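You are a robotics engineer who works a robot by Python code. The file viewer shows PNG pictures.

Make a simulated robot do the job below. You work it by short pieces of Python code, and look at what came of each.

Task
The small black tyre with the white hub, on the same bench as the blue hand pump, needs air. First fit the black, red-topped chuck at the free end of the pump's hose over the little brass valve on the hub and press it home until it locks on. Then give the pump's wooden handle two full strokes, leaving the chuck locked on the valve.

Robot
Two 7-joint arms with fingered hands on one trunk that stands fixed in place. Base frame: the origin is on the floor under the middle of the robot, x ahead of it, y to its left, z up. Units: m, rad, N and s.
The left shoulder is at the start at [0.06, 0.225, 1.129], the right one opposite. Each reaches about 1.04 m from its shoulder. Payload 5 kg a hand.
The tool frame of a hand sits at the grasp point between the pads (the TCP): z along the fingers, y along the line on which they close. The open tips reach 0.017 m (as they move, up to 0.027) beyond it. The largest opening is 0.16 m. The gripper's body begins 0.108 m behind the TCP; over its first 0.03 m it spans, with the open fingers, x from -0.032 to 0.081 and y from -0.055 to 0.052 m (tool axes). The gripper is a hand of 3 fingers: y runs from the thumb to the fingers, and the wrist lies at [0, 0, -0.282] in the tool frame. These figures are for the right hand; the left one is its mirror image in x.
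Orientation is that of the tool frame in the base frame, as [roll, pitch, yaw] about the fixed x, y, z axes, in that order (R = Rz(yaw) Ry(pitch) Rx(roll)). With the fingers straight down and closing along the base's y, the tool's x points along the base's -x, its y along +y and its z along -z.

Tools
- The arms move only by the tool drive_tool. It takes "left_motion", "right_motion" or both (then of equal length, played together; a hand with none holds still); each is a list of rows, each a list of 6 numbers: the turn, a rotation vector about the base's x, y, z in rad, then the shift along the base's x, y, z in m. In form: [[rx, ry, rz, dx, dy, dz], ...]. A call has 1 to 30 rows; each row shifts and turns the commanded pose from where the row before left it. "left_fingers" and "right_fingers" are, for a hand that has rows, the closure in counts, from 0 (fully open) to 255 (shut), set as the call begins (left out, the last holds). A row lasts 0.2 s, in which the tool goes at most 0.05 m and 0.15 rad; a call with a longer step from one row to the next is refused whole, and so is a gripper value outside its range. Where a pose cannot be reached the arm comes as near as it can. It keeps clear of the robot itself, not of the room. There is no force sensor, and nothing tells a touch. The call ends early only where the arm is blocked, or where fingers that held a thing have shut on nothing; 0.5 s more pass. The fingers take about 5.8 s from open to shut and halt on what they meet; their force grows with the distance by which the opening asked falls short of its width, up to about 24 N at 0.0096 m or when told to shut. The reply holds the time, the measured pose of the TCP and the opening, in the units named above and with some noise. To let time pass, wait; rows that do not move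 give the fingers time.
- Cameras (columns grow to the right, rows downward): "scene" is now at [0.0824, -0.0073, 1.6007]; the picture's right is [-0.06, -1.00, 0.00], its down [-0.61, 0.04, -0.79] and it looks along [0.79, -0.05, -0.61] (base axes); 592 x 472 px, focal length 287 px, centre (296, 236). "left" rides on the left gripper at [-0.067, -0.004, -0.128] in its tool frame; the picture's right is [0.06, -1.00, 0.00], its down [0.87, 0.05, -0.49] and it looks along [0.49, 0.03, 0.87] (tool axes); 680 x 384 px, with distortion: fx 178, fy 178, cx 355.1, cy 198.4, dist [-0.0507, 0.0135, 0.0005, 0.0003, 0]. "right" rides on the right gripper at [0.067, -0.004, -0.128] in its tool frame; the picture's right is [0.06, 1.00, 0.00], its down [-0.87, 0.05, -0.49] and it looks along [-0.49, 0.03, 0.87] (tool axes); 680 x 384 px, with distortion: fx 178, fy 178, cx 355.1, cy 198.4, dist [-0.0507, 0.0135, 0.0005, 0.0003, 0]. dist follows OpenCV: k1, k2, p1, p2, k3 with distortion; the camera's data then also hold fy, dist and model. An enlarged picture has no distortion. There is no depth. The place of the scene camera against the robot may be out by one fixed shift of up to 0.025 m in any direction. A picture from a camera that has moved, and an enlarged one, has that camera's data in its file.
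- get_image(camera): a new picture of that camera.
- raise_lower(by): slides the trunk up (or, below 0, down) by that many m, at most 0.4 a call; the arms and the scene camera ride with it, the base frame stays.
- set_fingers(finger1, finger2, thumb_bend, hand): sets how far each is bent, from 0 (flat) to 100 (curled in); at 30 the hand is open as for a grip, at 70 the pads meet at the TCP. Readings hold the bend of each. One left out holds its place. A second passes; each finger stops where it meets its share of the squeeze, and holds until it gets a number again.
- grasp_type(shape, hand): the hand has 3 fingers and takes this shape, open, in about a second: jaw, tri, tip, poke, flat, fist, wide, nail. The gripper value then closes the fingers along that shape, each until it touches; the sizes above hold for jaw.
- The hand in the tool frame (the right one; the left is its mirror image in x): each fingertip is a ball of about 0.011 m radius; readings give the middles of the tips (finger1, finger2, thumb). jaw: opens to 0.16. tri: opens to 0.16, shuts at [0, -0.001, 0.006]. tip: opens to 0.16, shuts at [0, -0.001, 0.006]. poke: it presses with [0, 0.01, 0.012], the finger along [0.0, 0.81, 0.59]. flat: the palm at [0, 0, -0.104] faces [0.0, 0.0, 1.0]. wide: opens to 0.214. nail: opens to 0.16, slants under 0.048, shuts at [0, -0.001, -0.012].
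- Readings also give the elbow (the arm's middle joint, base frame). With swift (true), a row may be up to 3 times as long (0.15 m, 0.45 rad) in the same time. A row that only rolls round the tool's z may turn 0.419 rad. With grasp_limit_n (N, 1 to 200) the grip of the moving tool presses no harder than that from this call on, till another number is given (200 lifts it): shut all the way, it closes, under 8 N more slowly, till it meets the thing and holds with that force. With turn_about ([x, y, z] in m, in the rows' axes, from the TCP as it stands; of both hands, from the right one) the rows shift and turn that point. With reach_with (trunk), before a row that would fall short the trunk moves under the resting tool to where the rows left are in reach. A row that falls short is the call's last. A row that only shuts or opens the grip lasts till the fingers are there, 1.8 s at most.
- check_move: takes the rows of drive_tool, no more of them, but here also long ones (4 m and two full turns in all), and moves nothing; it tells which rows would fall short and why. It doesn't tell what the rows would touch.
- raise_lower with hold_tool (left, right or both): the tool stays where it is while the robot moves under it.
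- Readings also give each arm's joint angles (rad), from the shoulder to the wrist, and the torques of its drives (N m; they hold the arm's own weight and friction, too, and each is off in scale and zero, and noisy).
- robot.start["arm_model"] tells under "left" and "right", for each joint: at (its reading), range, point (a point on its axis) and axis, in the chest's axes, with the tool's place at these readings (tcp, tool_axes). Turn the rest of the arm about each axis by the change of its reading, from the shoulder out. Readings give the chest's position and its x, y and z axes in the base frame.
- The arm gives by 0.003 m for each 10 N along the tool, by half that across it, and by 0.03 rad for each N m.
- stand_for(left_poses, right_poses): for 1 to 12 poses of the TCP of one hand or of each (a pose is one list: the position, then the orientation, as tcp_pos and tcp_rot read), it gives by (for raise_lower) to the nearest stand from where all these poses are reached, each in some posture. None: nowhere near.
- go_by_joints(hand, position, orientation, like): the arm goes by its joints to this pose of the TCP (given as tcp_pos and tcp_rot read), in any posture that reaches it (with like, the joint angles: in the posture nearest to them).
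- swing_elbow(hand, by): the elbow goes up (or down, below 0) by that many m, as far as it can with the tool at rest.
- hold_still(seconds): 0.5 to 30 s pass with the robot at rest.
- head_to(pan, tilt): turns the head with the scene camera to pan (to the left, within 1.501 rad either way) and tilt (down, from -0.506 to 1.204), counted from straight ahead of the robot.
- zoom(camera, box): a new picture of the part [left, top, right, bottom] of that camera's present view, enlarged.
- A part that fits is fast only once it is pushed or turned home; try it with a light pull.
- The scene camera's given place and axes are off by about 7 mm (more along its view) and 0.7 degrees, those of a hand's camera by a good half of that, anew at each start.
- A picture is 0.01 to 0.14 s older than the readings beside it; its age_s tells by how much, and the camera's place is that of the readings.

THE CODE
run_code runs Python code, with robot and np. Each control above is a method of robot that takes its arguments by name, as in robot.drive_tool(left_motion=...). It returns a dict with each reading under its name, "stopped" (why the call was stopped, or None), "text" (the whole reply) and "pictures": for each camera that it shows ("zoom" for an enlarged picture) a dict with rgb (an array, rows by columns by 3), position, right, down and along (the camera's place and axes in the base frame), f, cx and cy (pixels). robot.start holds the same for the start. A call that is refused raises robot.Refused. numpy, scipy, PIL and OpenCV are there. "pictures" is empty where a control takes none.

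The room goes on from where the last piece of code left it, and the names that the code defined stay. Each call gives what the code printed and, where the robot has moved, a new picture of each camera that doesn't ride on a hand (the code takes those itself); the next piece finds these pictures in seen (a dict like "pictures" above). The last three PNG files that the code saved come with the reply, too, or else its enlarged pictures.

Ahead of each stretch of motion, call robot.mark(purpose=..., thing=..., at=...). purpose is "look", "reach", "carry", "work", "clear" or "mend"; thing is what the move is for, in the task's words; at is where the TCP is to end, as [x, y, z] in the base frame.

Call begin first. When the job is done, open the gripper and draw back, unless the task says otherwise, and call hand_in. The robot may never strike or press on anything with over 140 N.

Request:
begin()

```text
The code runs in /workdir/runs/start0.
t: 0.0
left_tcp_pos: [0.4898, 0.2242, 1.3436]
left_tcp_rot: [-3.141, 0.0, -3.142]
left_opening: 0.16
left_shape: jaw
left_bend: [30.0, 30.0, 30.0]
left_fingertips: [[-0.0149, 0.091, 0.0055], [0.0155, 0.0908, 0.006], [-0.0001, -0.0918, 0.0058]]
left_joint angles: [-0.499, 0.197, -0.155, 1.258, -1.122, 2.26, 1.047]
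left_joint torques: [-4.18, -8.46, 5.1, -11.43, 0.11, -0.08, 0.02]
left_elbow: [0.1664, 0.3092, 1.5083]
right_tcp_pos: [0.2809, -0.4794, 1.3036]
right_tcp_rot: [3.141, -0.001, 3.142]
right_opening: 0.16
right_shape: jaw
right_bend: [30.0, 30.0, 30.0]
right_fingertips: [[0.0145, 0.0903, 0.0073], [-0.0144, 0.0907, 0.0074], [-0.0002, -0.0918, 0.0056]]
right_joint angles: [-0.155, -0.365, -0.298, 1.663, -1.236, 2.196, -2.576]
right_joint torques: [-1.05, 0.1, 5.33, -8.72, 0.02, -0.09, -0.03]
right_elbow: [-0.0473, -0.3849, 1.484]
trunk travel left (down, up): [-0.517, 0.073]
chest position: [-0.0004, 0.0006, 1.1281]
chest axes: [[1.0, 0.0, 0.0], [0.0, 1.0, 0.0], [0.0, 0.0, 1.0]]
head pan, tilt: [-0.065, 0.661]
at 0 s; pictures: scene
```

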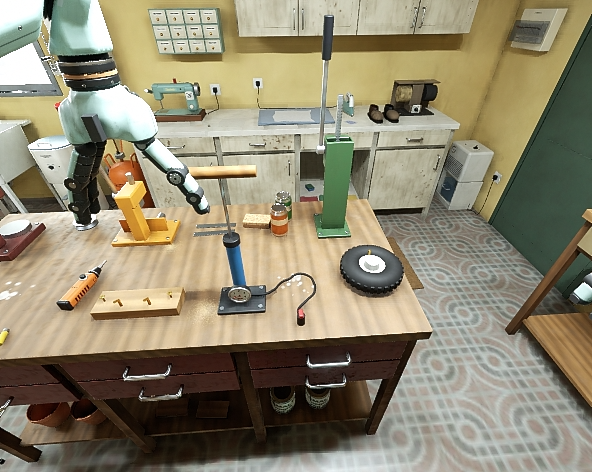

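```python
from PIL import Image
import json
print(robot.start.keys())
print(robot.start["arm_model"])
p=robot.start['pictures']['scene']
print({k:v for k,v in p.items() if k!='rgb'})
z1=robot.zoom(camera='scene',box=[180,140,420,340])
z2=robot.zoom(camera='scene',box=[260,260,340,340])
z3=robot.zoom(camera='scene',box=[330,225,415,305])
for z in (z1,z2,z3):
    q=z['pictures']['zoom']; print({k:v for k,v in q.items() if k!='rgb'},q['rgb'].shape)
```

```text
dict_keys(['stopped', 'text', 't', 'left_tcp_pos', 'left_tcp_rot', 'left_opening', 'left_shape', 'left_bend', 'left_fingertips', 'left_joint angles', 'left_joint torques', 'left_elbow', 'right_tcp_pos', 'right_tcp_rot', 'right_opening', 'right_shape', 'right_bend', 'right_fingertips', 'right_joint angles', 'right_joint torques', 'right_elbow', 'trunk travel left (down, up)', 'chest position', 'chest axes', 'head pan, tilt', 'pictures', 'arm_model'])
{'left': {'at': [-0.49899, 0.19635, -0.15481, 1.25891, -1.1219, 2.2609, 1.04737], 'range': [[-2.25147, 2.25147], [-1.46608, 2.05949], [-2.56563, 2.56563], [0.03491, 2.56563], [-2.86234, 2.86234], [-2.86234, 2.86234], [-3.00197, 3.00197]], 'point': [[0.06, 0.1663, -0.1604], [0.06, 0.2249, 0.0001], [0.0806, 0.2548, 0.115], [0.1648, 0.3102, 0.3803], [0.2655, 0.2922, 0.4422], [0.4896, 0.2249, 0.4968], [0.4896, 0.2249, 0.4268]], 'axis': [[0.0, 0.3429, 0.9394], [0.4786, 0.8248, -0.3011], [-0.1713, -0.2486, -0.9533], [0.34, 0.8933, -0.2941], [-0.9326, 0.2801, -0.2274], [-0.4329, 0.7501, 0.5], [-0.0002, 0.0002, 1.0]], 'slides': [False, False, False, False, False, False, False], 'tcp': [0.4897, 0.2248, 0.2151], 'tool_axes': [[-1.0, 0.0, -0.0002], [0.0, 1.0, -0.0001], [0.0002, -0.0002, -1.0]]}, 'right': {'at': [-0.15603, -0.36547, -0.29915, 1.66278, -1.23552, 2.19562, -2.57593], 'range':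 [[-2.25147, 2.25147], [-1.46608, 2.05949], [-2.56563, 2.56563], [0.03491, 2.56563], [-2.86234, 2.86234], [-2.86234, 2.86234], [-3.00197, 3.00197]], 'point': [[0.06, -0.1662, -0.1603], [0.06, -0.2248, 0.0001], [0.0174, -0.2696, 0.1035], [-0.0457, -0.3845, 0.3553], [0.052, -0.4253, 0.4108], [0.2817, -0.4794, 0.4561], [0.2817, -0.4794, 0.3861]], 'axis': [[0.0, 0.3429, -0.9394], [-0.1554, 0.928, 0.3387], [-0.353, -0.3724, 0.8583], [0.1235, 0.8908, 0.4373], [0.9559, -0.2251, 0.1886], [0.7312, 0.464, -0.5001], [0.0001, 0.0, -1.0]], 'slides': [False, False, False, False, False, False, False], 'tcp': [0.2817, -0.4794, 0.1744], 'tool_axes': [[-1.0, 0.0001, -0.0001], [0.0001, 1.0, 0.0], [0.0001, 0.0, -1.0]]}}
{'position': array([ 0.0824, -0.0073,  1.6007]), 'right': array([-0.0643, -0.9979,  0.    ]), 'down': array([-0.6129,  0.0395, -0.7892]), 'along': array([ 0.7875, -0.0507, -0.6142]), 'f': 287.0, 'cx': 296.0, 'cy': 236.0, 'age_s': 0.111}
{'position': array([ 0.0824, -0.0073,  1.6007]), 'right': array([-0.0643, -0.9979,  0.    ]), 'down': array([-0.6129,  0.0395, -0.7892]), 'along': array([ 0.7875, -0.0507, -0.6142]), 'f': 677.2, 'cx': 286.6, 'cy': 226.6, 'age_s': 0.111} (472, 592, 3)
{'position': array([ 0.0824, -0.0073,  1.6007]), 'right': array([-0.0643, -0.9979,  0.    ]), 'down': array([-0.6129,  0.0395, -0.7892]), 'along': array([ 0.7875, -0.0507, -0.6142]), 'f': 1693.0, 'cx': 272.4, 'cy': -141.6, 'age_s': 0.111} (472, 592, 3)
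{'position': array([ 0.0824, -0.0073,  1.6007]), 'right': array([-0.0643, -0.9979,  0.    ]), 'down': array([-0.6129,  0.0395, -0.7892]), 'along': array([ 0.7875, -0.0507, -0.6142]), 'f': 1693.0, 'cx': -155.3, 'cy': 64.9, 'age_s': 0.111} (472, 592, 3)
at 0 s; pictures: 002_zoom.png, 003_zoom.png, 004_zoom.png
```

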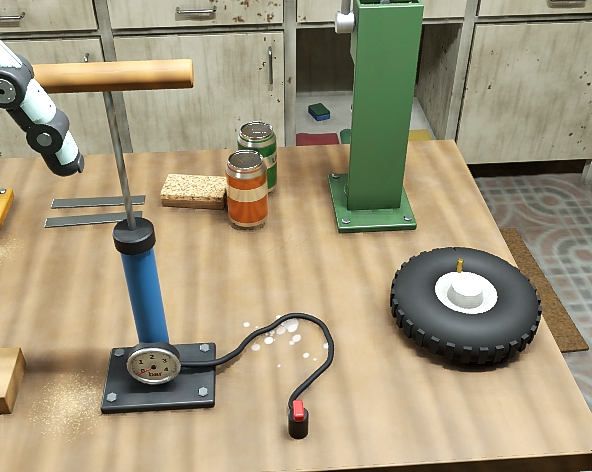

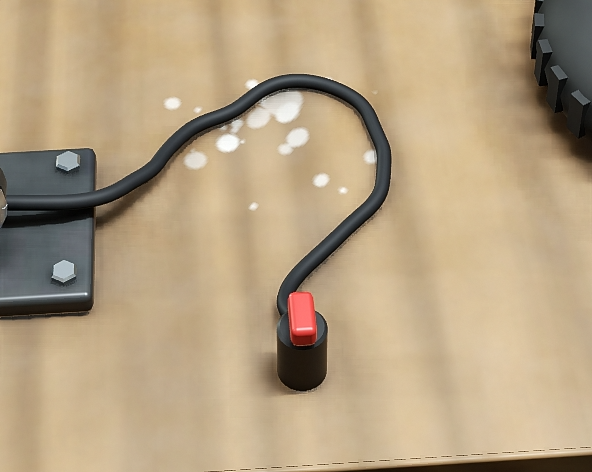

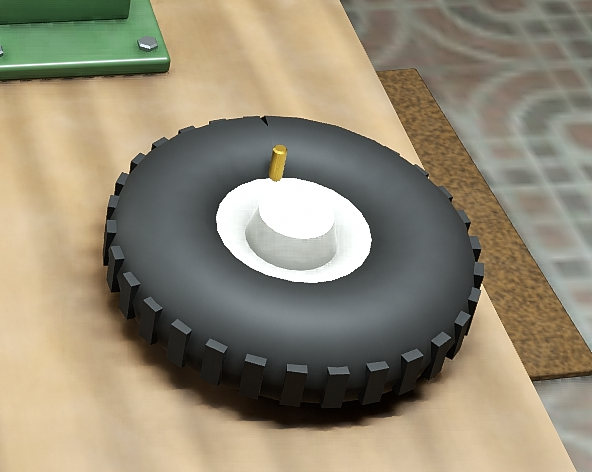

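```python
import cv2
S0=p
Z_all,Z_chuck,Z_tyre=[z['pictures']['zoom'] for z in (z1,z2,z3)]
L0=robot.get_image(camera='left')['pictures']['left']
R0=robot.get_image(camera='right')['pictures']['right']
for n,q in (('L0',L0),('R0',R0)):
    print({k:v for k,v in q.items() if k!='rgb'})
    Image.fromarray(q['rgb']).resize((1360,768),Image.LANCZOS).save(n+'.png')
```

```text
{'position': array([0.5582, 0.2217, 1.4715]), 'right': array([-6.200e-02, -9.981e-01, -1.000e-04]), 'down': array([-0.8687,  0.0538,  0.4924]), 'along': array([-0.4914,  0.0306, -0.8704]), 'f': 178.0, 'cx': 355.1, 'cy': 198.4, 'fy': 178.0, 'dist': array([-0.0507,  0.0135,  0.0005,  0.0003,  0.    ]), 'model': 'radial', 'age_s': 0.12}
{'position': array([ 0.2142, -0.4838,  1.4307]), 'right': array([-6.250e-02,  9.981e-01,  6.000e-04]), 'down': array([0.8686, 0.0541, 0.4924]), 'along': array([ 0.4915,  0.0313, -0.8703]), 'f': 178.0, 'cx': 355.1, 'cy': 198.4, 'fy': 178.0, 'dist': array([-0.0507,  0.0135,  0.0005,  0.0003,  0.    ]), 'model': 'radial', 'age_s': 0.099}
at 0 s; pictures: L0.png, R0.png
```

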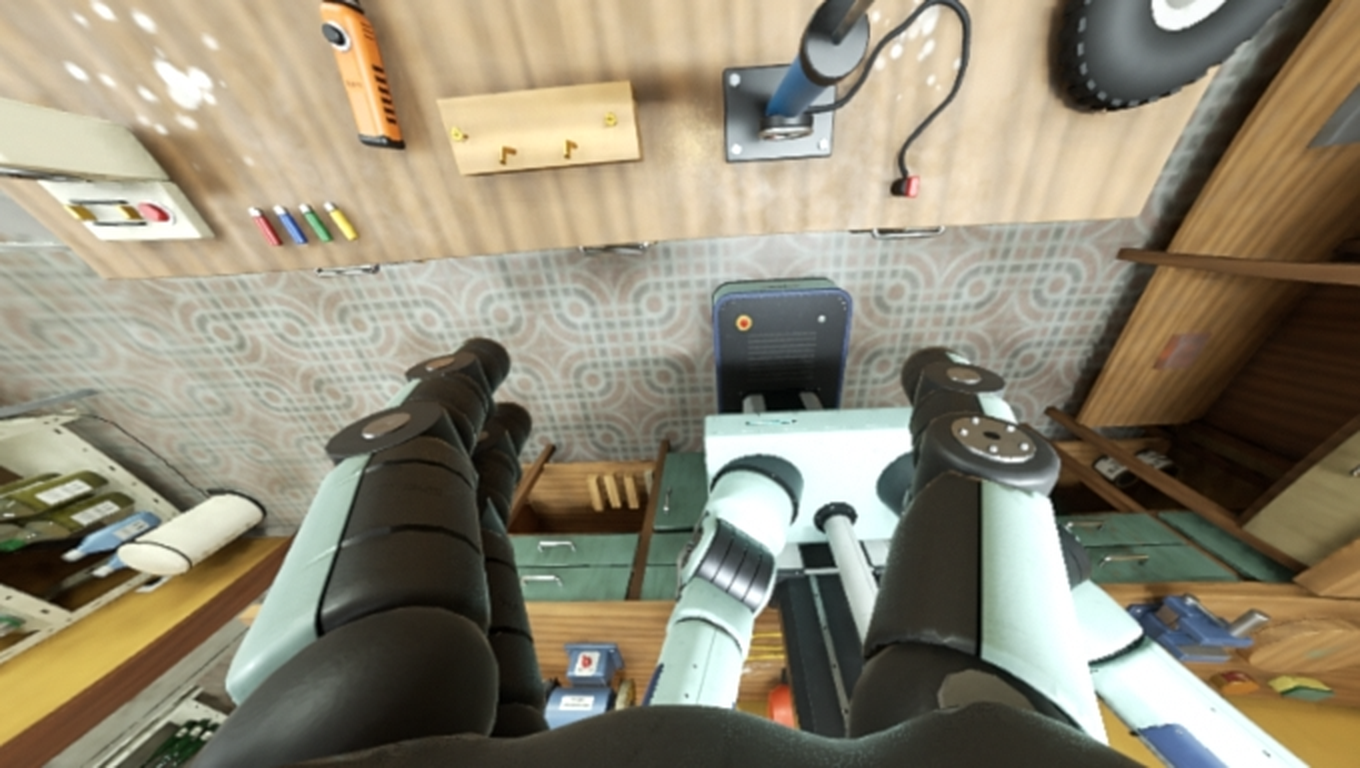

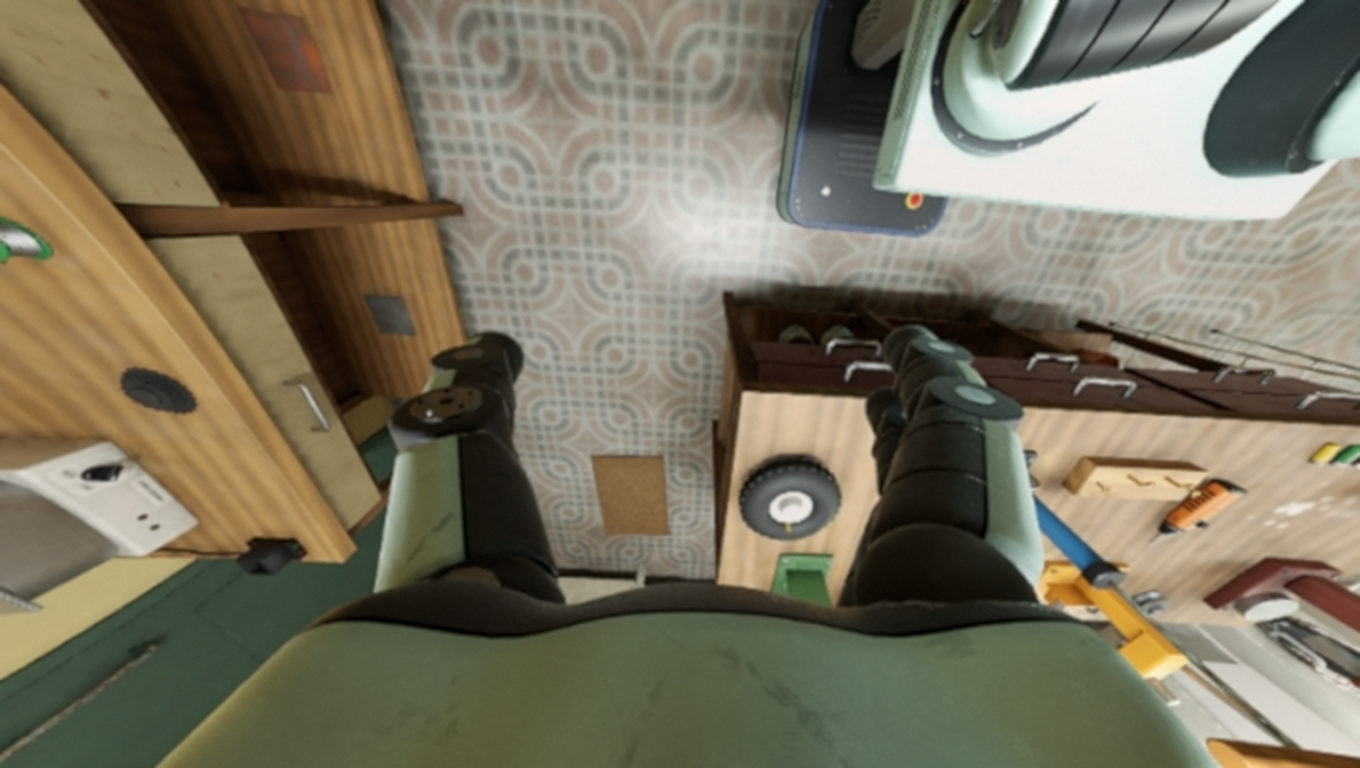

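```python
def zoom(cam,box):
    return robot.zoom(camera=cam,box=[int(b) for b in box])['pictures']['zoom']
def info(q): print({k:(np.round(v,4).tolist() if isinstance(v,np.ndarray) else v) for k,v in q.items() if k!='rgb'},q['rgb'].shape)
ZL_chuck=zoom('left',[420,65,490,110]); info(ZL_chuck)
ZL_pump=zoom('left',[345,0,495,100]); info(ZL_pump)
ZR_tyre=zoom('right',[355,220,435,275]); info(ZR_tyre)
```

```text
{'position': [0.5582, 0.2217, 1.4715], 'right': [-0.062, -0.9981, -0.0001], 'down': [-0.8687, 0.0538, 0.4924], 'along': [-0.4914, 0.0306, -0.8704], 'f': 1388.4, 'cx': -467.3, 'cy': 1087.5, 'age_s': 0.12} (385, 680, 3)
{'position': [0.5582, 0.2217, 1.4715], 'right': [-0.062, -0.9981, -0.0001], 'down': [-0.8687, 0.0538, 0.4924], 'along': [-0.4914, 0.0306, -0.8704], 'f': 631.2, 'cx': 98.4, 'cy': 739.5, 'age_s': 0.12} (385, 680, 3)
{'position': [0.2142, -0.4838, 1.4307], 'right': [-0.0625, 0.9981, 0.0006], 'down': [0.8686, 0.0541, 0.4924], 'along': [0.4915, 0.0313, -0.8703], 'f': 1217.6, 'cx': 62.1, 'cy': -148.2, 'age_s': 0.099} (385, 680, 3)
at 0 s; pictures: 007_zoom.png, 008_zoom.png, 009_zoom.png
```

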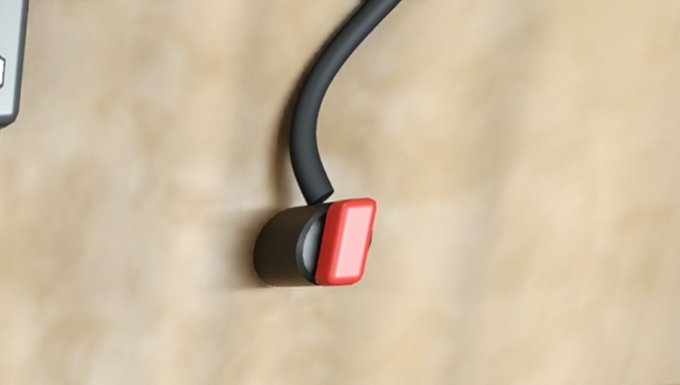

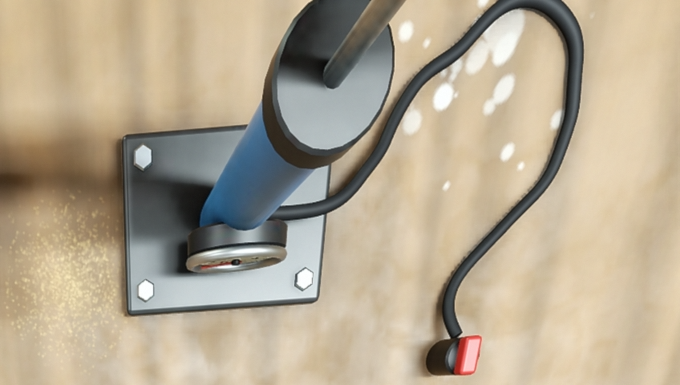

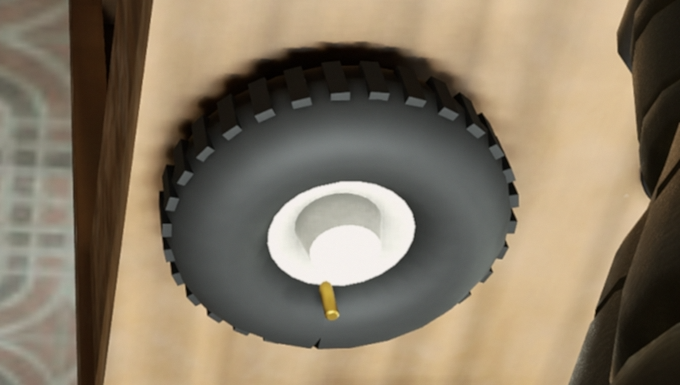

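```python
def ray(q,u,v):
    if 'dist' in q and q.get('dist') is not None:
        K=np.array([[q['f'],0,q['cx']],[0,q['fy'],q['cy']],[0,0,1.]])
        x,y=cv2.undistortPointsIter(np.array([[[u,v]]],float),K,np.array(q['dist']),None,None,(3,100,1e-9))[0,0]
    else:
        x,y=(u-q['cx'])/q['f'],(v-q['cy'])/q['f']
    d=np.array(q['along'])+x*np.array(q['right'])+y*np.array(q['down'])
    return np.array(q['position'],float),d/np.linalg.norm(d)
def proj(q,P):
    d=np.array(P)-q['position']; z=d@q['along']; x=d@q['right']/z; y=d@q['down']/z
    if 'dist' in q and q.get('dist') is not None:
        k1,k2,p1,p2,k3=q['dist']; r2=x*x+y*y; s=1+k1*r2+k2*r2*r2
        x,y=x*s+2*p1*x*y+p2*(r2+2*x*x), y*s+p1*(r2+2*y*y)+2*p2*x*y
    return np.array([q['cx']+q['f']*x,q['cy']+q['f']*y])
def tri(*rs):
    A=np.zeros((3,3));b=np.zeros(3)
    for o,d in rs:
        M=np.eye(3)-np.outer(d,d);A+=M;b+=M@o
    P=np.linalg.solve(A,b)
    return P,[float(np.round(np.linalg.norm(np.cross(P-o,d)),4)) for o,d in rs]
def onz(q,u,v,z):
    o,d=ray(q,u,v); return o+d*(z-o[2])/d[2]
np.set_printoptions(precision=4,suppress=True)
print('red top',tri(ray(Z_chuck,302,314),ray(ZL_chuck,351,241)))
print('bolt near right',tri(ray(Z_chuck,64,269),ray(ZL_pump,305,278)))
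print('bolt near left',tri(ray(Z_all,112,396),ray(ZL_pump,146,290)))
print('bolt far left',tri(ray(Z_all,119,352),ray(ZL_pump,143,156)))
print('rod at cap',tri(ray(Z_all,132,229),ray(ZL_pump,334,76)))
print('valve tip',tri(ray(Z_tyre,280,149),ray(ZR_tyre,333,316)))
print('valve base',tri(ray(Z_tyre,275.5,178),ray(ZR_tyre,325.5,286)))
print('hub top',tri(ray(Z_tyre,297,212),ray(ZR_tyre,346,253)))
print('corner',tri(ray(S0,432,331),ray(R0,743/2,391/2),ray(L0,1138/2,216/2)))
print('corner',tri(ray(R0,743/2,391/2),ray(L0,1138/2,216/2)))
Z_handle=zoom('scene',[175,140,275,220]);info(Z_handle)
Z_pump=zoom('scene',[195,220,315,320]);info(Z_pump)
Z_valve=zoom('scene',[350,240,390,275]);info(Z_valve)
```

```text
red top (array([ 0.5623, -0.0462,  0.9549]), [0.0074, 0.0074])
bolt near right (array([0.6162, 0.067 , 0.9295]), [0.0075, 0.0075])
bolt near left (array([0.6158, 0.1781, 0.9306]), [0.0076, 0.0076])
bolt far left (array([0.6873, 0.1785, 0.9294]), [0.0072, 0.0072])
rod at cap (array([0.6525, 0.1251, 1.1562]), [0.0067, 0.0067])
valve tip (array([ 0.7767, -0.2964,  0.9719]), [0.0121, 0.0121])
valve base (array([ 0.7756, -0.2969,  0.9515]), [0.0119, 0.0119])
hub top (array([ 0.7331, -0.2953,  0.9651]), [0.0116, 0.0116])
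corner (array([ 0.5072, -0.4083,  0.9064]), [0.0125, 0.0102, 0.003])
corner (array([ 0.5026, -0.4107,  0.8989]), [0.0028, 0.0028])
{'position': [0.0824, -0.0073, 1.6007], 'right': [-0.0643, -0.9979, 0.0], 'down': [-0.6129, 0.0395, -0.7892], 'along': [0.7875, -0.0507, -0.6142], 'f': 1693.0, 'cx': 714.9, 'cy': 566.4, 'age_s': 0.111} (472, 592, 3)
{'position': [0.0824, -0.0073, 1.6007], 'right': [-0.0643, -0.9979, 0.0], 'down': [-0.6129, 0.0395, -0.7892], 'along': [0.7875, -0.0507, -0.6142], 'f': 1354.4, 'cx': 489.5, 'cy': 75.5, 'age_s': 0.111} (472, 592, 3)
{'position': [0.0824, -0.0073, 1.6007], 'right': [-0.0643, -0.9979, 0.0], 'down': [-0.6129, 0.0395, -0.7892], 'along': [0.7875, -0.0507, -0.6142], 'f': 3869.7, 'cx': -701.9, 'cy': -53.9, 'age_s': 0.111} (472, 592, 3)
at 0 s; pictures: 010_zoom.png, 011_zoom.png, 012_zoom.png
```

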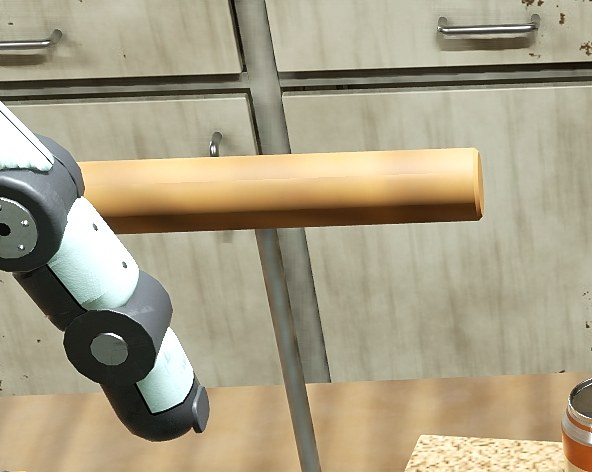

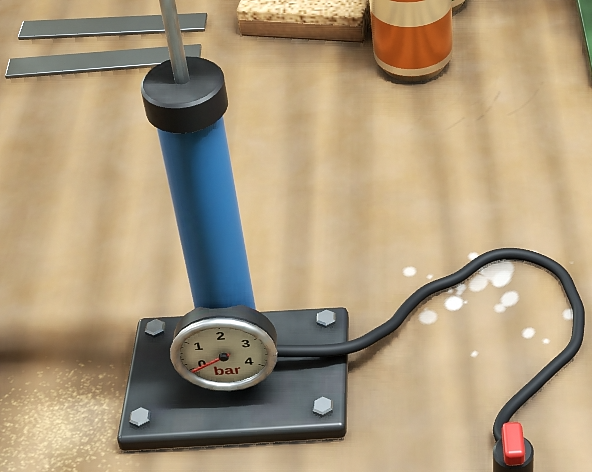

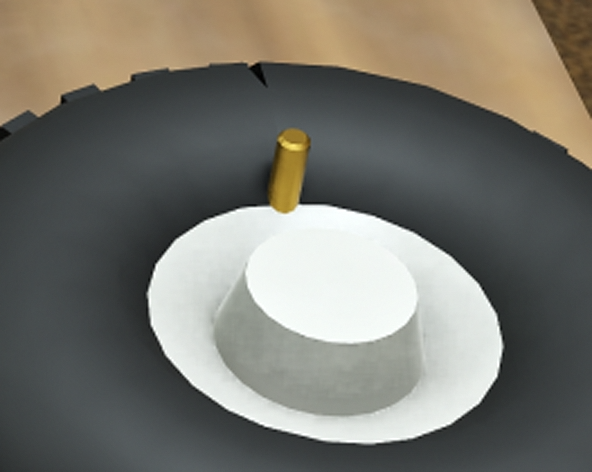

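```python
ZS_b=zoom('scene',[50,250,195,335])
ZL_b=zoom('left',[150,0,330,100])
ZR_b=zoom('right',[505,215,635,305])
```

```text
at 0 s; pictures: 013_zoom.png, 014_zoom.png, 015_zoom.png
```

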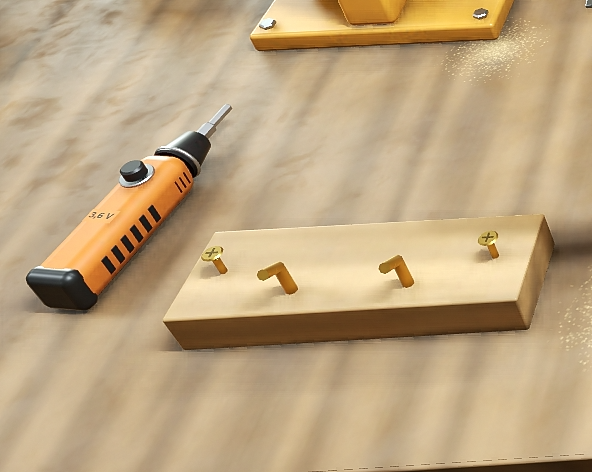

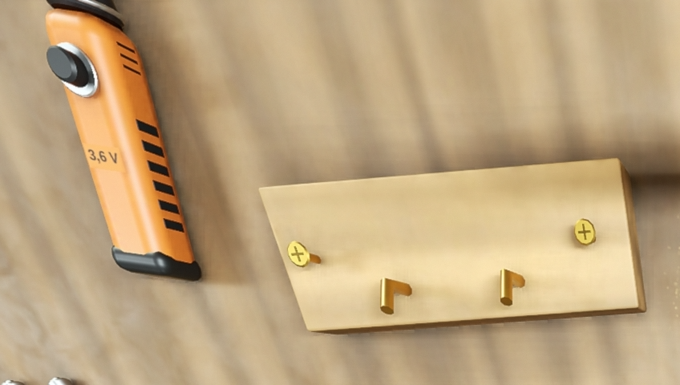

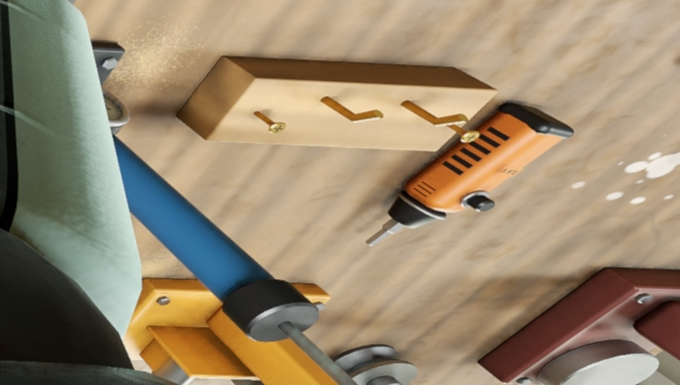

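```python
ZS_c=zoom('scene',[295,290,445,400])
ZL_c=zoom('left',[500,0,660,125])
ZR_c=zoom('right',[345,160,455,225])
```

```text
at 0 s; pictures: 016_zoom.png, 017_zoom.png, 018_zoom.png
```

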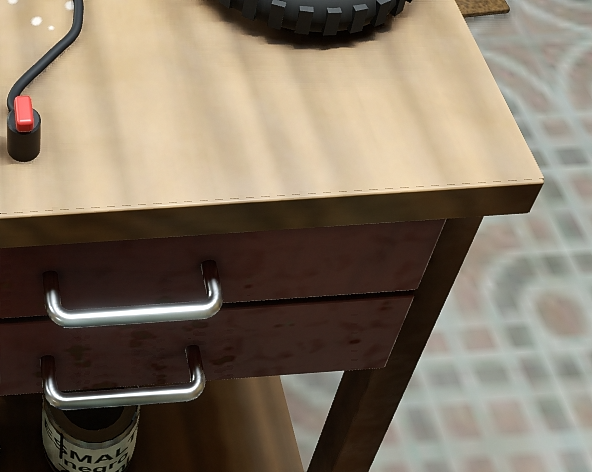

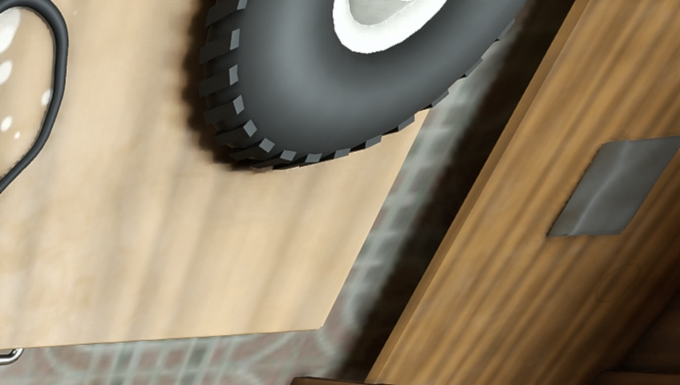

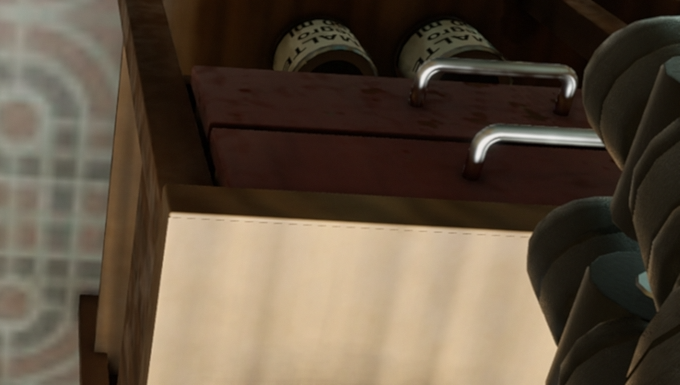

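```python
from scipy.optimize import least_squares
from scipy.spatial.transform import Rotation as Rot
def corr(q,c):
    q=dict(q); M=np.array([q['right'],q['down'],q['along']],float).T
    U,_,Vt=np.linalg.svd(M); M=U@Vt
    q['position']=np.array(q['position'])+M@c[:3]
    M2=M@Rot.from_rotvec(c[3:]).as_matrix()
    q['right'],q['down'],q['along']=M2.T
    return q
obs={
'red':[('S',Z_chuck,302,314),('L',ZL_chuck,351,241)],
'b1':[('S',Z_chuck,64,269),('L',ZL_pump,305,278)],
'b2':[('S',Z_pump,139,415),('L',ZL_pump,146,290),('R',ZR_b,111,64)],
'b3':[('S',Z_pump,155,326),('L',ZL_pump,143,156)],
'rodcap':[('S',Z_pump,181.5,78),('L',ZL_pump,335,74),('R',ZR_b,285,326)],
'vtip':[('S',Z_valve,293.5,135),('R',ZR_tyre,333,316)],
'vbase':[('S',Z_valve,283.5,204),('R',ZR_tyre,325.5,286)],
'hub':[('S',Z_valve,332,286),('R',ZR_tyre,346,253)],
'corner':[('S',ZS_c,543.5,181.5),('L',ZL_c,321,329),('R',ZR_c,169,212)],
'scr1':[('S',ZS_b,488,238),('L',ZL_b,585,232),('R',ZR_b,277,127)],
'scr2':[('S',ZS_b,212,253.5),('L',ZL_b,298,254),('R',ZR_b,470,136.5)],
'btn':[('S',ZS_b,131.5,167),('L',ZL_b,62,64),('R',ZR_b,485,206)],
'c1':[('S',ZS_b,544,214),('L',ZL_b,619,158),('R',ZR_b,207,140)],
'c2':[('S',ZS_b,216,232),('L',ZL_b,259,188),('R',ZR_b,436,151)],
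'c3':[('S',ZS_b,163.5,321),('L',ZL_b,307,330),('R',ZR_b,498,91)],
}
def bundle(obs,extra=None,sig=1.0):
    names=list(obs)
    P0=np.array([tri(*[ray(q,u,v) for _,q,u,v in obs[n]])[0] for n in names])
    ix={'S':0,'L':1,'R':2}
    pri=np.array([[.014]*3+[.007]*3,[.0025]*3+[.004]*3,[.0025]*3+[.004]*3])
    def res(x):
        C=x[:18].reshape(3,6);P=x[18:].reshape(-1,3);r=list((C/pri).ravel())
        for n,Pn in zip(names,P):
            for c,q,u,v in obs[n]:
                s=np.hypot(sig,q['f']*0.0007)
                r+=list((proj(corr(q,C[ix[c]]),Pn)-[u,v])/s)
        if extra: r+=extra(dict(zip(names,P)))
        return np.array(r)
    s=least_squares(res,np.r_[np.zeros(18),P0.ravel()])
    return dict(zip('SLR',s.x[:18].reshape(3,6))),dict(zip(names,s.x[18:].reshape(-1,3))),s
def extra(P):
    return [(P['b1'][2]-P['b2'][2])/.0005,(P['b3'][2]-P['b2'][2])/.0005,(P['c1'][2]-P['c2'][2])/.0005,(P['c3'][2]-P['c2'][2])/.0005]
C,P,s=bundle(obs,extra)
print(C,s.cost)
for n in P: print(n,P[n])
zb=P['corner'][2]
q=corr(Z_chuck,C['S'])
print('chuck base',onz(q,302,372,zb),onz(q,278,372,zb),onz(q,326,372,zb))
ql=corr(ZL_chuck,C['L'])
print('red corners',[onz(ql,u,v,P['red'][2]) for u,v in((338,202),(377,197),(362,282),(324,286))])
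pts=[(8,203),(90,200),(120,188),(150,170),(185,133),(230,112),(262,90),(295,81),(335,88),(365,110),(384,155),(380,195),(355,222),(310,262),(288,287),(283,305),(290,322)]
H=np.array([onz(q,u,v,zb+0.012) for u,v in pts]); print(H, np.linalg.norm(np.diff(H,axis=0),axis=1).sum())
qh=corr(Z_handle,C['S'])
def onx(q,u,v,x):
    o,d=ray(q,u,v); return o+d*(x-o[0])/d[0]
for uv in ((260,191),(478,184),(267,232),(310,470),(260,154),(260,229)): print(uv,onx(qh,*uv,P['rodcap'][0]))
qa=corr(Z_all,C['S'])
print('press',onz(qa,338,233,zb),onz(qa,416,229,zb),onz(qa,349,209,zb+.015),onz(qa,402,208,zb+.015),'can',onz(qa,248,220,zb))
```

```text
{'S': array([-0.0081,  0.0113, -0.0062, -0.0048, -0.0002,  0.0067]), 'L': array([ 0.0005, -0.0034,  0.0036,  0.0006, -0.0045, -0.0013]), 'R': array([ 0.0003,  0.0018, -0.0047, -0.0039,  0.0083, -0.0005])} 15.805384105490296
red [ 0.5602 -0.0423  0.9385]
b1 [0.6154 0.0724 0.9117]
b2 [0.6156 0.1858 0.9116]
b3 [0.6884 0.1857 0.9116]
rodcap [0.6523 0.13   1.1451]
vtip [ 0.7726 -0.2887  0.9686]
vbase [ 0.7713 -0.289   0.9479]
hub [ 0.7291 -0.2873  0.9604]
corner [ 0.5053 -0.4032  0.898 ]
scr1 [0.6527 0.3366 0.9469]
scr2 [0.6536 0.5292 0.9462]
btn [0.7529 0.6366 0.939 ]
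c1 [0.6922 0.3118 0.9261]
c2 [0.6929 0.5522 0.9259]
c3 [0.6141 0.553  0.9256]
chuck base [ 0.5569 -0.0422  0.898 ] [ 0.5577 -0.0307  0.898 ] [ 0.556  -0.0537  0.898 ]
red corners [array([ 0.5714, -0.0357,  0.9385]), array([ 0.5719, -0.0478,  0.9385]), array([ 0.5483, -0.0485,  0.9385]), array([ 0.548 , -0.0363,  0.9385])]
[[ 0.662   0.1029  0.91  ]
 [ 0.6609  0.0603  0.91  ]
 [ 0.6679  0.0447  0.91  ]
 [ 0.6792  0.0288  0.91  ]
 [ 0.7042  0.0095  0.91  ]
 [ 0.7179 -0.0156  0.91  ]
 [ 0.7333 -0.0343  0.91  ]
 [ 0.7389 -0.0532  0.91  ]
 [ 0.7318 -0.075   0.91  ]
 [ 0.714  -0.0899  0.91  ]
 [ 0.6806 -0.0964  0.91  ]
 [ 0.6532 -0.091   0.91  ]
 [ 0.6363 -0.076   0.91  ]
 [ 0.6126 -0.0508  0.91  ]
 [ 0.598  -0.0386  0.91  ]
 [ 0.5874 -0.0353  0.91  ]
 [ 0.5772 -0.038   0.91  ]] 0.38927746030213284
(260, 191) [0.6523 0.1298 1.3221]
(478, 184) [0.6523 0.0506 1.3219]
(267, 232) [0.6523 0.13   1.3056]
(310, 470) [0.6523 0.1306 1.198 ]
(260, 154) [0.6523 0.1274 1.3364]
(260, 229) [0.6523 0.1324 1.3069]
press [ 0.9334 -0.1385  0.898 ] [ 0.9343 -0.2686  0.898 ] [ 0.9777 -0.1622  0.913 ] [ 0.9738 -0.2518  0.913 ] can [0.9797 0.0085 0.898 ]
at 0 s; pictures: none, as the robot has not moved
```

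```python
ZL_h=zoom('left',[385,0,505,100]); info(ZL_h)
ZS_h=zoom('scene',[240,262,325,330]); info(ZS_h)
ZS_ch=zoom('scene',[283,300,319,330]); info(ZS_ch)
```

```text
{'position': [0.5582, 0.2217, 1.4715], 'right': [-0.062, -0.9981, -0.0001], 'down': [-0.8687, 0.0538, 0.4924], 'along': [-0.4914, 0.0306, -0.8704], 'f': 631.7, 'cx': 7.0, 'cy': 740.1, 'age_s': 0.12} (385, 680, 3)
{'position': [0.0824, -0.0073, 1.6007], 'right': [-0.0643, -0.9979, 0.0], 'down': [-0.6129, 0.0395, -0.7892], 'along': [0.7875, -0.0507, -0.6142], 'f': 1991.8, 'cx': 389.7, 'cy': -180.5, 'age_s': 0.111} (472, 592, 3)
{'position': [0.0824, -0.0073, 1.6007], 'right': [-0.0643, -0.9979, 0.0], 'down': [-0.6129, 0.0395, -0.7892], 'along': [0.7875, -0.0507, -0.6142], 'f': 4514.7, 'cx': 217.3, 'cy': -1006.9, 'age_s': 0.111} (472, 592, 3)
at 0 s; pictures: 019_zoom.png, 020_zoom.png, 021_zoom.png
```

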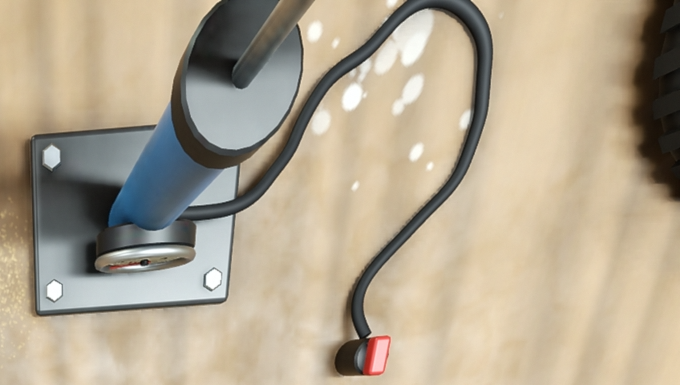

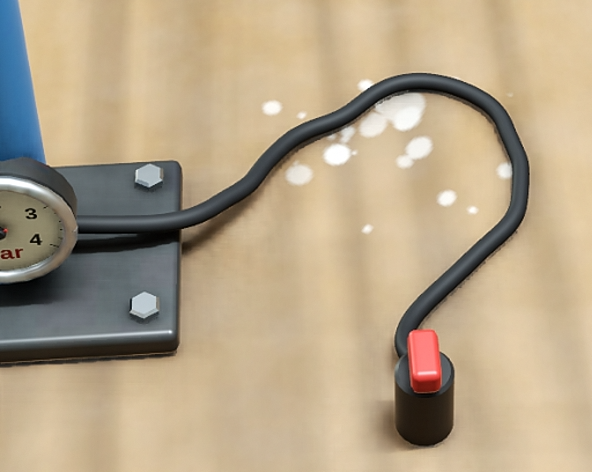

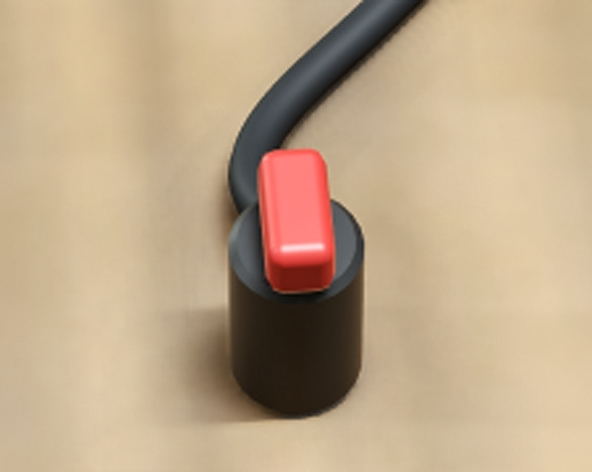

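```python
from scipy.interpolate import splprep,splev
def spl(pts,n=600):
    t,_=splprep(np.array(pts,float).T,s=0,k=3); return np.array(splev(np.linspace(0,1,n),t)).T
hs=[(80,224),(130,224),(175,221),(210,208),(245,187),(270,160),(297,137),(340,118),(378,92),(415,82),(455,87),(492,106),(515,150),(520,190),(511,222),(480,251),(440,287),(413,315),(403,338),(406,355)]
hl=[(180,213),(210,212),(240,204),(265,182),(290,148),(306,113),(327,80),(365,51),(395,18),(420,2),(445,1),(470,15),(484,45),(482,95),(470,145),(450,185),(415,222),(380,259),(362,287),(357,310),(364,333)]
A=spl(hs,25);B=spl(hl)
qs=corr(ZS_h,C['S']);ql=corr(ZL_h,C['L'])
out=[]
for u,v in A:
    zs=np.linspace(zb,zb+0.05,101)
    ds=[np.linalg.norm(B-proj(ql,onz(qs,u,v,z)),axis=1).min() for z in zs]
    i=np.argmin(ds); out.append(onz(qs,u,v,zs[i])); print(out[-1],round(ds[i],1))
out=np.array(out);print(np.linalg.norm(np.diff(out,axis=0),axis=1).sum())
qc=corr(ZS_ch,C['S'])
b=onz(qc,296,364,zb);print('base',b,onz(qc,230,364,zb),onz(qc,362,364,zb),onz(qc,296,416,zb))
print('body top',onx(qc,297,250,b[0]),'red top',onx(qc,296,200,b[0]+.002))
def rot(yaw_deg,tilt=0): # tool frame for fingers down, turned about base z from the start pose
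    return Rot.from_euler('z',yaw_deg,degrees=True)*Rot.from_euler('y',-tilt,degrees=True)*Rot.from_euler('xyz',[np.pi,0,np.pi])
for yw in (0,45,70,90):
    r=robot.check_move(right_motion=[[0,0,0,0.558-0.281,-0.042+0.479,1.03-1.304],[0,0,0,0,0,-0.105],[0,0,0,0,0,0.10],[0,0,np.radians(yw),0.214,-0.247,0],[0,0,0,0,0,-0.05]])
    print(yw,r['text'])
```

```text
[0.6513 0.1004 0.923 ] 0.5
[0.6507 0.0868 0.923 ] 0.4
[0.6513 0.0731 0.9205] 0.2
[0.6547 0.0598 0.9175] 0.5
[0.6628 0.047  0.914 ] 0.2
[0.6743 0.0346 0.9095] 0.2
[0.6897 0.0239 0.905 ] 0.4
[0.7085 0.0139 0.8995] 0.4
[0.72   0.0015 0.8985] 0.5
[ 0.7272 -0.0126  0.898 ] 0.5
[ 0.7373 -0.0258  0.898 ] 0.9
[ 0.7472 -0.0395  0.898 ] 0.9
[ 0.7492 -0.0548  0.899 ] 0.2
[ 0.7452 -0.0697  0.8995] 0.4
[ 0.7199 -0.0813  0.917 ] 0.1
[ 0.7229 -0.0928  0.8985] 0.5
[ 0.7041 -0.0966  0.898 ] 0.1
[ 0.6848 -0.0969  0.898 ] 0.5
[ 0.6661 -0.0929  0.898 ] 0.7
[ 0.6521 -0.0832  0.898 ] 0.5
[ 0.6415 -0.0709  0.898 ] 0.2
[ 0.6305 -0.0595  0.898 ] 0.5
[ 0.6189 -0.0483  0.899 ] 0.3
[ 0.6043 -0.0387  0.9015] 0.2
[ 0.5819 -0.0365  0.9105] 0.3
0.4327407051325707
base [ 0.5566 -0.0421  0.898 ] [ 0.5574 -0.0303  0.898 ] [ 0.5557 -0.054   0.898 ] [ 0.5458 -0.0413  0.898 ]
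body top [ 0.5566 -0.0421  0.9315] red top [ 0.5586 -0.0421  0.943 ]
0 every row is in reach
right fingertips at the last pose, as now bent (base frame): [[0.758, -0.199, 0.967], [0.788, -0.199, 0.967], [0.773, -0.381, 0.969]]
45 every row is in reach
right fingertips at the last pose, as now bent (base frame): [[0.698, -0.236, 0.967], [0.72, -0.215, 0.967], [0.838, -0.354, 0.969]]
70 right hand would fall short: row 4, 5 (row 4: joint 7 at its end (1 is at the shoulder); short by 0.023 m and 0.087 rad; another posture of the arm reaches the last pose; with reach_with the robot looks for a place from which the rows are in reach)
right fingertips at the last pose, as now bent (base frame): [[0.683, -0.273, 0.967], [0.693, -0.245, 0.967], [0.859, -0.321, 0.969]]
90 right hand would fall short: row 4, 5 (row 4: joint 7 at its end (1 is at the shoulder); short by 0.059 m and 0.279 rad; another posture of the arm reaches the last pose; with reach_with the robot looks for a place from which the rows are in reach)
right fingertips at the last pose, as now bent (base frame): [[0.683, -0.304, 0.967], [0.683, -0.274, 0.967], [0.865, -0.289, 0.969]]
at 0 s; pictures: scene
```

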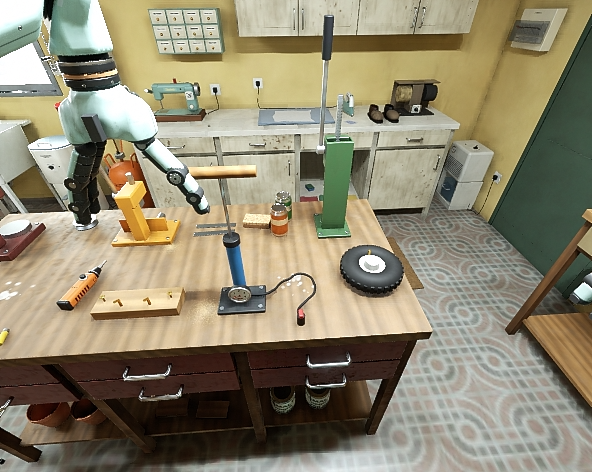

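```python
AM=robot.start['arm_model']
def fk(hand,qv,chest=np.array([0,0,1.1285]),pts=False):
    m=AM[hand]; R=np.eye(3); t=np.zeros(3); PP=[]
    for i in range(7):
        a=np.array(m['axis'][i]);a/=np.linalg.norm(a);p_=np.array(m['point'][i])
        PP.append(R@p_+t+chest)
        Ri=Rot.from_rotvec(a*(qv[i]-m['at'][i])).as_matrix()
        t=R@(p_-Ri@p_)+t; R=R@Ri
    T=R@np.array(m['tcp'])+t+chest; Rt=R@np.array(m['tool_axes']).T
    return (T,Rt,np.array(PP)) if pts else (T,Rt)
def ik(hand,pos,R,q0,chest=np.array([0,0,1.1285]),w=1e-3):
    rg=np.array(AM[hand]['range'])
    def f(qv):
        T,Rt=fk(hand,qv,chest)
        return np.r_[T-pos,0.3*(Rot.from_matrix(Rt)*R.inv()).as_rotvec(),w*(qv-q0)]
    s=least_squares(f,np.clip(q0,rg[:,0]+.021,rg[:,1]-.021),bounds=(rg[:,0]+.02,rg[:,1]-.02))
    return s.x,np.linalg.norm(s.fun[:6])
rng=np.random.default_rng(0)
rg=np.array(AM['right']['range'])
for name,pos,yw in (('grasp',[0.558,-0.042,0.925],15),('valve',[0.772,-0.289,1.01],95)):
    sol=[]
    for k in range(40):
        qv,e=ik('right',np.array(pos),rot(yw),rng.uniform(rg[:,0],rg[:,1]))
        if e<1e-3: sol.append(np.r_[qv,fk('right',qv,pts=True)[2][3]])
    sol=np.array(sol); sol=sol[np.lexsort((sol[:,2],np.sign(sol[:,5])))]
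    print(name);print(np.round(sol,2))
```

```text
grasp
[[-1.01  0.98 -0.94  1.78 -2.32 -0.99  1.47  0.27 -0.03  1.42]
 [-0.77  0.8  -0.54  1.78 -2.84 -0.88  1.83  0.3  -0.12  1.44]
 [-0.76  0.8  -0.53  1.78 -2.84 -0.88  1.84  0.3  -0.12  1.44]
 [-0.76  0.8  -0.53  1.78 -2.84 -0.88  1.84  0.3  -0.12  1.44]
 [-0.28  0.73  0.14  1.78  2.84 -1.    2.39  0.34 -0.24  1.41]
 [ 0.07  0.83  0.63  1.78  2.56 -1.24  2.73  0.38 -0.31  1.36]
 [ 0.14  0.88  0.74  1.78  2.51 -1.32  2.8   0.39 -0.32  1.34]
 [ 0.22  0.95  0.88  1.78  2.45 -1.43  2.9   0.4  -0.34  1.31]
 [ 0.24  0.97  0.92  1.78  2.44 -1.47  2.93  0.4  -0.35  1.31]
 [ 0.42  1.31  1.35  1.78  2.37 -2.02 -2.98  0.43 -0.37  1.17]
 [ 1.94 -1.45  1.66  1.78 -1.54 -1.52  1.24  0.24  0.09  1.29]
 [ 0.43  1.68  1.7   1.78  2.68 -2.84 -2.39  0.44 -0.34  1.05]
 [-1.12  1.94 -1.97  1.78  0.73  2.3   2.98  0.26  0.13  1.12]
 [-0.82  0.83 -0.62  1.78 -0.07  0.89 -1.85  0.29 -0.11  1.44]
 [-0.51  0.74 -0.18  1.78 -0.53  0.91 -1.48  0.32 -0.19  1.43]
 [-0.36  0.73  0.03  1.78 -0.73  0.96 -1.35  0.34 -0.22  1.42]
 [-0.27  0.73  0.15  1.78 -0.84  1.   -1.28  0.35 -0.24  1.41]
 [-0.22  0.74  0.22  1.78 -0.91  1.03 -1.24  0.35 -0.25  1.41]
 [-0.17  0.75  0.29  1.78 -0.96  1.05 -1.22  0.35 -0.26  1.4 ]
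 [-0.01  0.8   0.52  1.78 -1.17  1.17 -1.13  0.37 -0.29  1.38]
 [ 0.03  0.82  0.58  1.78 -1.22  1.21 -1.11  0.38 -0.3   1.37]
 [ 0.17  0.9   0.8   1.78 -1.43  1.36 -1.07  0.39 -0.33  1.33]
 [ 0.3   1.04  1.04  1.78 -1.68  1.59 -1.06  0.41 -0.36  1.28]
 [ 0.32  1.08  1.08  1.78 -1.74  1.64 -1.07  0.41 -0.36  1.26]
 [ 0.36  1.14  1.16  1.78 -1.84  1.74 -1.09  0.42 -0.37  1.24]
 [ 0.44  1.63  1.66  1.78 -2.83  2.68 -1.65  0.44 -0.34  1.06]
 [ 1.94 -1.45  1.66  1.78  0.72  1.52 -2.79  0.24  0.09  1.29]]
valve
[[-0.31  1.16 -1.1   0.73 -1.97 -1.78  0.15  0.43 -0.2   1.29]
 [-0.29  1.13 -0.99  0.73 -2.08 -1.75  0.17  0.43 -0.21  1.3 ]
 [-0.28  1.11 -0.94  0.73 -2.13 -1.74  0.18  0.43 -0.21  1.3 ]
 [-0.26  1.09 -0.85  0.73 -2.22 -1.73  0.2   0.42 -0.22  1.3 ]
 [ 0.22  1.05  0.66  0.73  2.84 -1.89  0.74  0.42 -0.34  1.27]
 [ 0.22  1.05  0.66  0.73  2.84 -1.89  0.74  0.42 -0.34  1.27]
 [ 0.22  1.05  0.66  0.73  2.84 -1.89  0.74  0.42 -0.34  1.27]
 [ 0.22  1.05  0.67  0.73  2.84 -1.9   0.75  0.42 -0.34  1.27]
 [ 0.24  1.06  0.73  0.73  2.8  -1.92  0.77  0.42 -0.34  1.27]
 [ 0.29  1.12  0.95  0.73  2.66 -2.02  0.86  0.42 -0.35  1.25]
 [ 0.36  1.3   1.53  0.73  2.33 -2.38  1.11  0.44 -0.35  1.19]
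 [-0.29  1.51 -2.15  0.73  0.78  2.34  1.7   0.45 -0.16  1.2 ]
 [-0.33  1.41 -1.84  0.73  0.61  2.13  1.84  0.45 -0.16  1.23]
 [-0.34  1.36 -1.7   0.73  0.51  2.05  1.91  0.44 -0.17  1.24]
 [-0.31  1.16 -1.11  0.73  0.07  1.79  2.18  0.43 -0.2   1.29]
 [-0.28  1.12 -0.96  0.73 -0.04  1.75  2.24  0.43 -0.21  1.3 ]
 [-0.21  1.05 -0.67  0.73 -0.29  1.7   2.36  0.42 -0.23  1.31]
 [-0.17  1.03 -0.52  0.73 -0.42  1.69  2.42  0.42 -0.25  1.31]
 [ 0.07  0.99  0.17  0.73 -1.04  1.75  2.61  0.42 -0.3   1.3 ]
 [ 0.08  0.99  0.21  0.73 -1.07  1.76  2.62  0.42 -0.31  1.3 ]]
at 0 s; pictures: none, as the robot has not moved
```

```python
for dz in (-0.1,0,0.07):
    ch=np.array([0,0,1.1285+dz])
    for z in (1.01,0.965):
        row=[]
        for q3 in (-0.3,0.1,0.4,0.7,1.0):
            qv,e=ik('right',np.array([0.772,-0.289,z]),rot(40),np.array([q3*.3,1,q3,.8,-.9-q3,1.75,-2.7]),ch)
            row.append((round(qv[2],2),round(40+np.degrees(qv[6]+3.0)),round(e,4)))
        print(dz,z,row)
print(robot.check_move(left_motion=[[0,0,0.5,0,0,0.04],[0,0,np.pi/2-.5,0.652-0.49,0.13-0.224,0],[0,0,0,0,0,-0.06],[0,0,0,0,0,-0.16]])['text'])
print(robot.check_move(left_motion=[[0,0,-0.5,0,0,0.04],[0,0,-np.pi/2+.5,0.652-0.49,0.13-0.224,0],[0,0,0,0,0,-0.06],[0,0,0,0,0,-0.16]])['text'])
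```

```text
-0.1 1.01 [(np.float64(0.45), 41, np.float64(0.0046)), (np.float64(0.47), 41, np.float64(0.0046)), (np.float64(0.49), 41, np.float64(0.0046)), (np.float64(0.5), 41, np.float64(0.0046)), (np.float64(0.52), 41, np.float64(0.0046))]
-0.1 0.965 [(np.float64(-0.32), 43, np.float64(0.0)), (np.float64(0.07), 47, np.float64(0.0)), (np.float64(0.35), 49, np.float64(0.0)), (np.float64(0.63), 50, np.float64(0.0)), (np.float64(0.88), 49, np.float64(0.0))]
0 1.01 [(np.float64(-0.28), 50, np.float64(0.0)), (np.float64(0.12), 56, np.float64(0.0)), (np.float64(0.41), 59, np.float64(0.0)), (np.float64(0.69), 60, np.float64(0.0)), (np.float64(0.94), 59, np.float64(0.0))]
0 0.965 [(np.float64(-0.26), 54, np.float64(0.0)), (np.float64(0.14), 60, np.float64(0.0)), (np.float64(0.43), 64, np.float64(0.0)), (np.float64(0.71), 65, np.float64(0.0)), (np.float64(0.97), 64, np.float64(0.0))]
0.07 1.01 [(np.float64(-0.25), 55, np.float64(0.0)), (np.float64(0.14), 63, np.float64(0.0)), (np.float64(0.44), 66, np.float64(0.0)), (np.float64(0.72), 67, np.float64(0.0)), (np.float64(0.98), 67, np.float64(0.0))]
0.07 0.965 [(np.float64(-0.24), 58, np.float64(0.0)), (np.float64(0.16), 66, np.float64(0.0)), (np.float64(0.45), 69, np.float64(0.0)), (np.float64(0.73), 71, np.float64(0.0)), (np.float64(0.98), 70, np.float64(0.0))]
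left hand would fall short: row 2, 3 (row 2: joint 6 at its end (1 is at the shoulder); short by 0.083 m and 0.471 rad; another posture of the arm reaches the last pose; with reach_with the robot looks for a place from which the rows are in reach)
left fingertips at the last pose, as now bent (base frame): [[0.561, 0.146, 1.158], [0.561, 0.116, 1.158], [0.744, 0.131, 1.159]]
left hand would fall short: row 2, 3 (row 2: joint 6 at its end (1 is at the shoulder); short by 0.09 m and 0.506 rad; another posture of the arm reaches the last pose; with reach_with the robot looks for a place from which the rows are in reach)
left fingertips at the last pose, as now bent (base frame): [[0.743, 0.116, 1.158], [0.743, 0.146, 1.158], [0.56, 0.131, 1.159]]
at 0 s; pictures: scene
```

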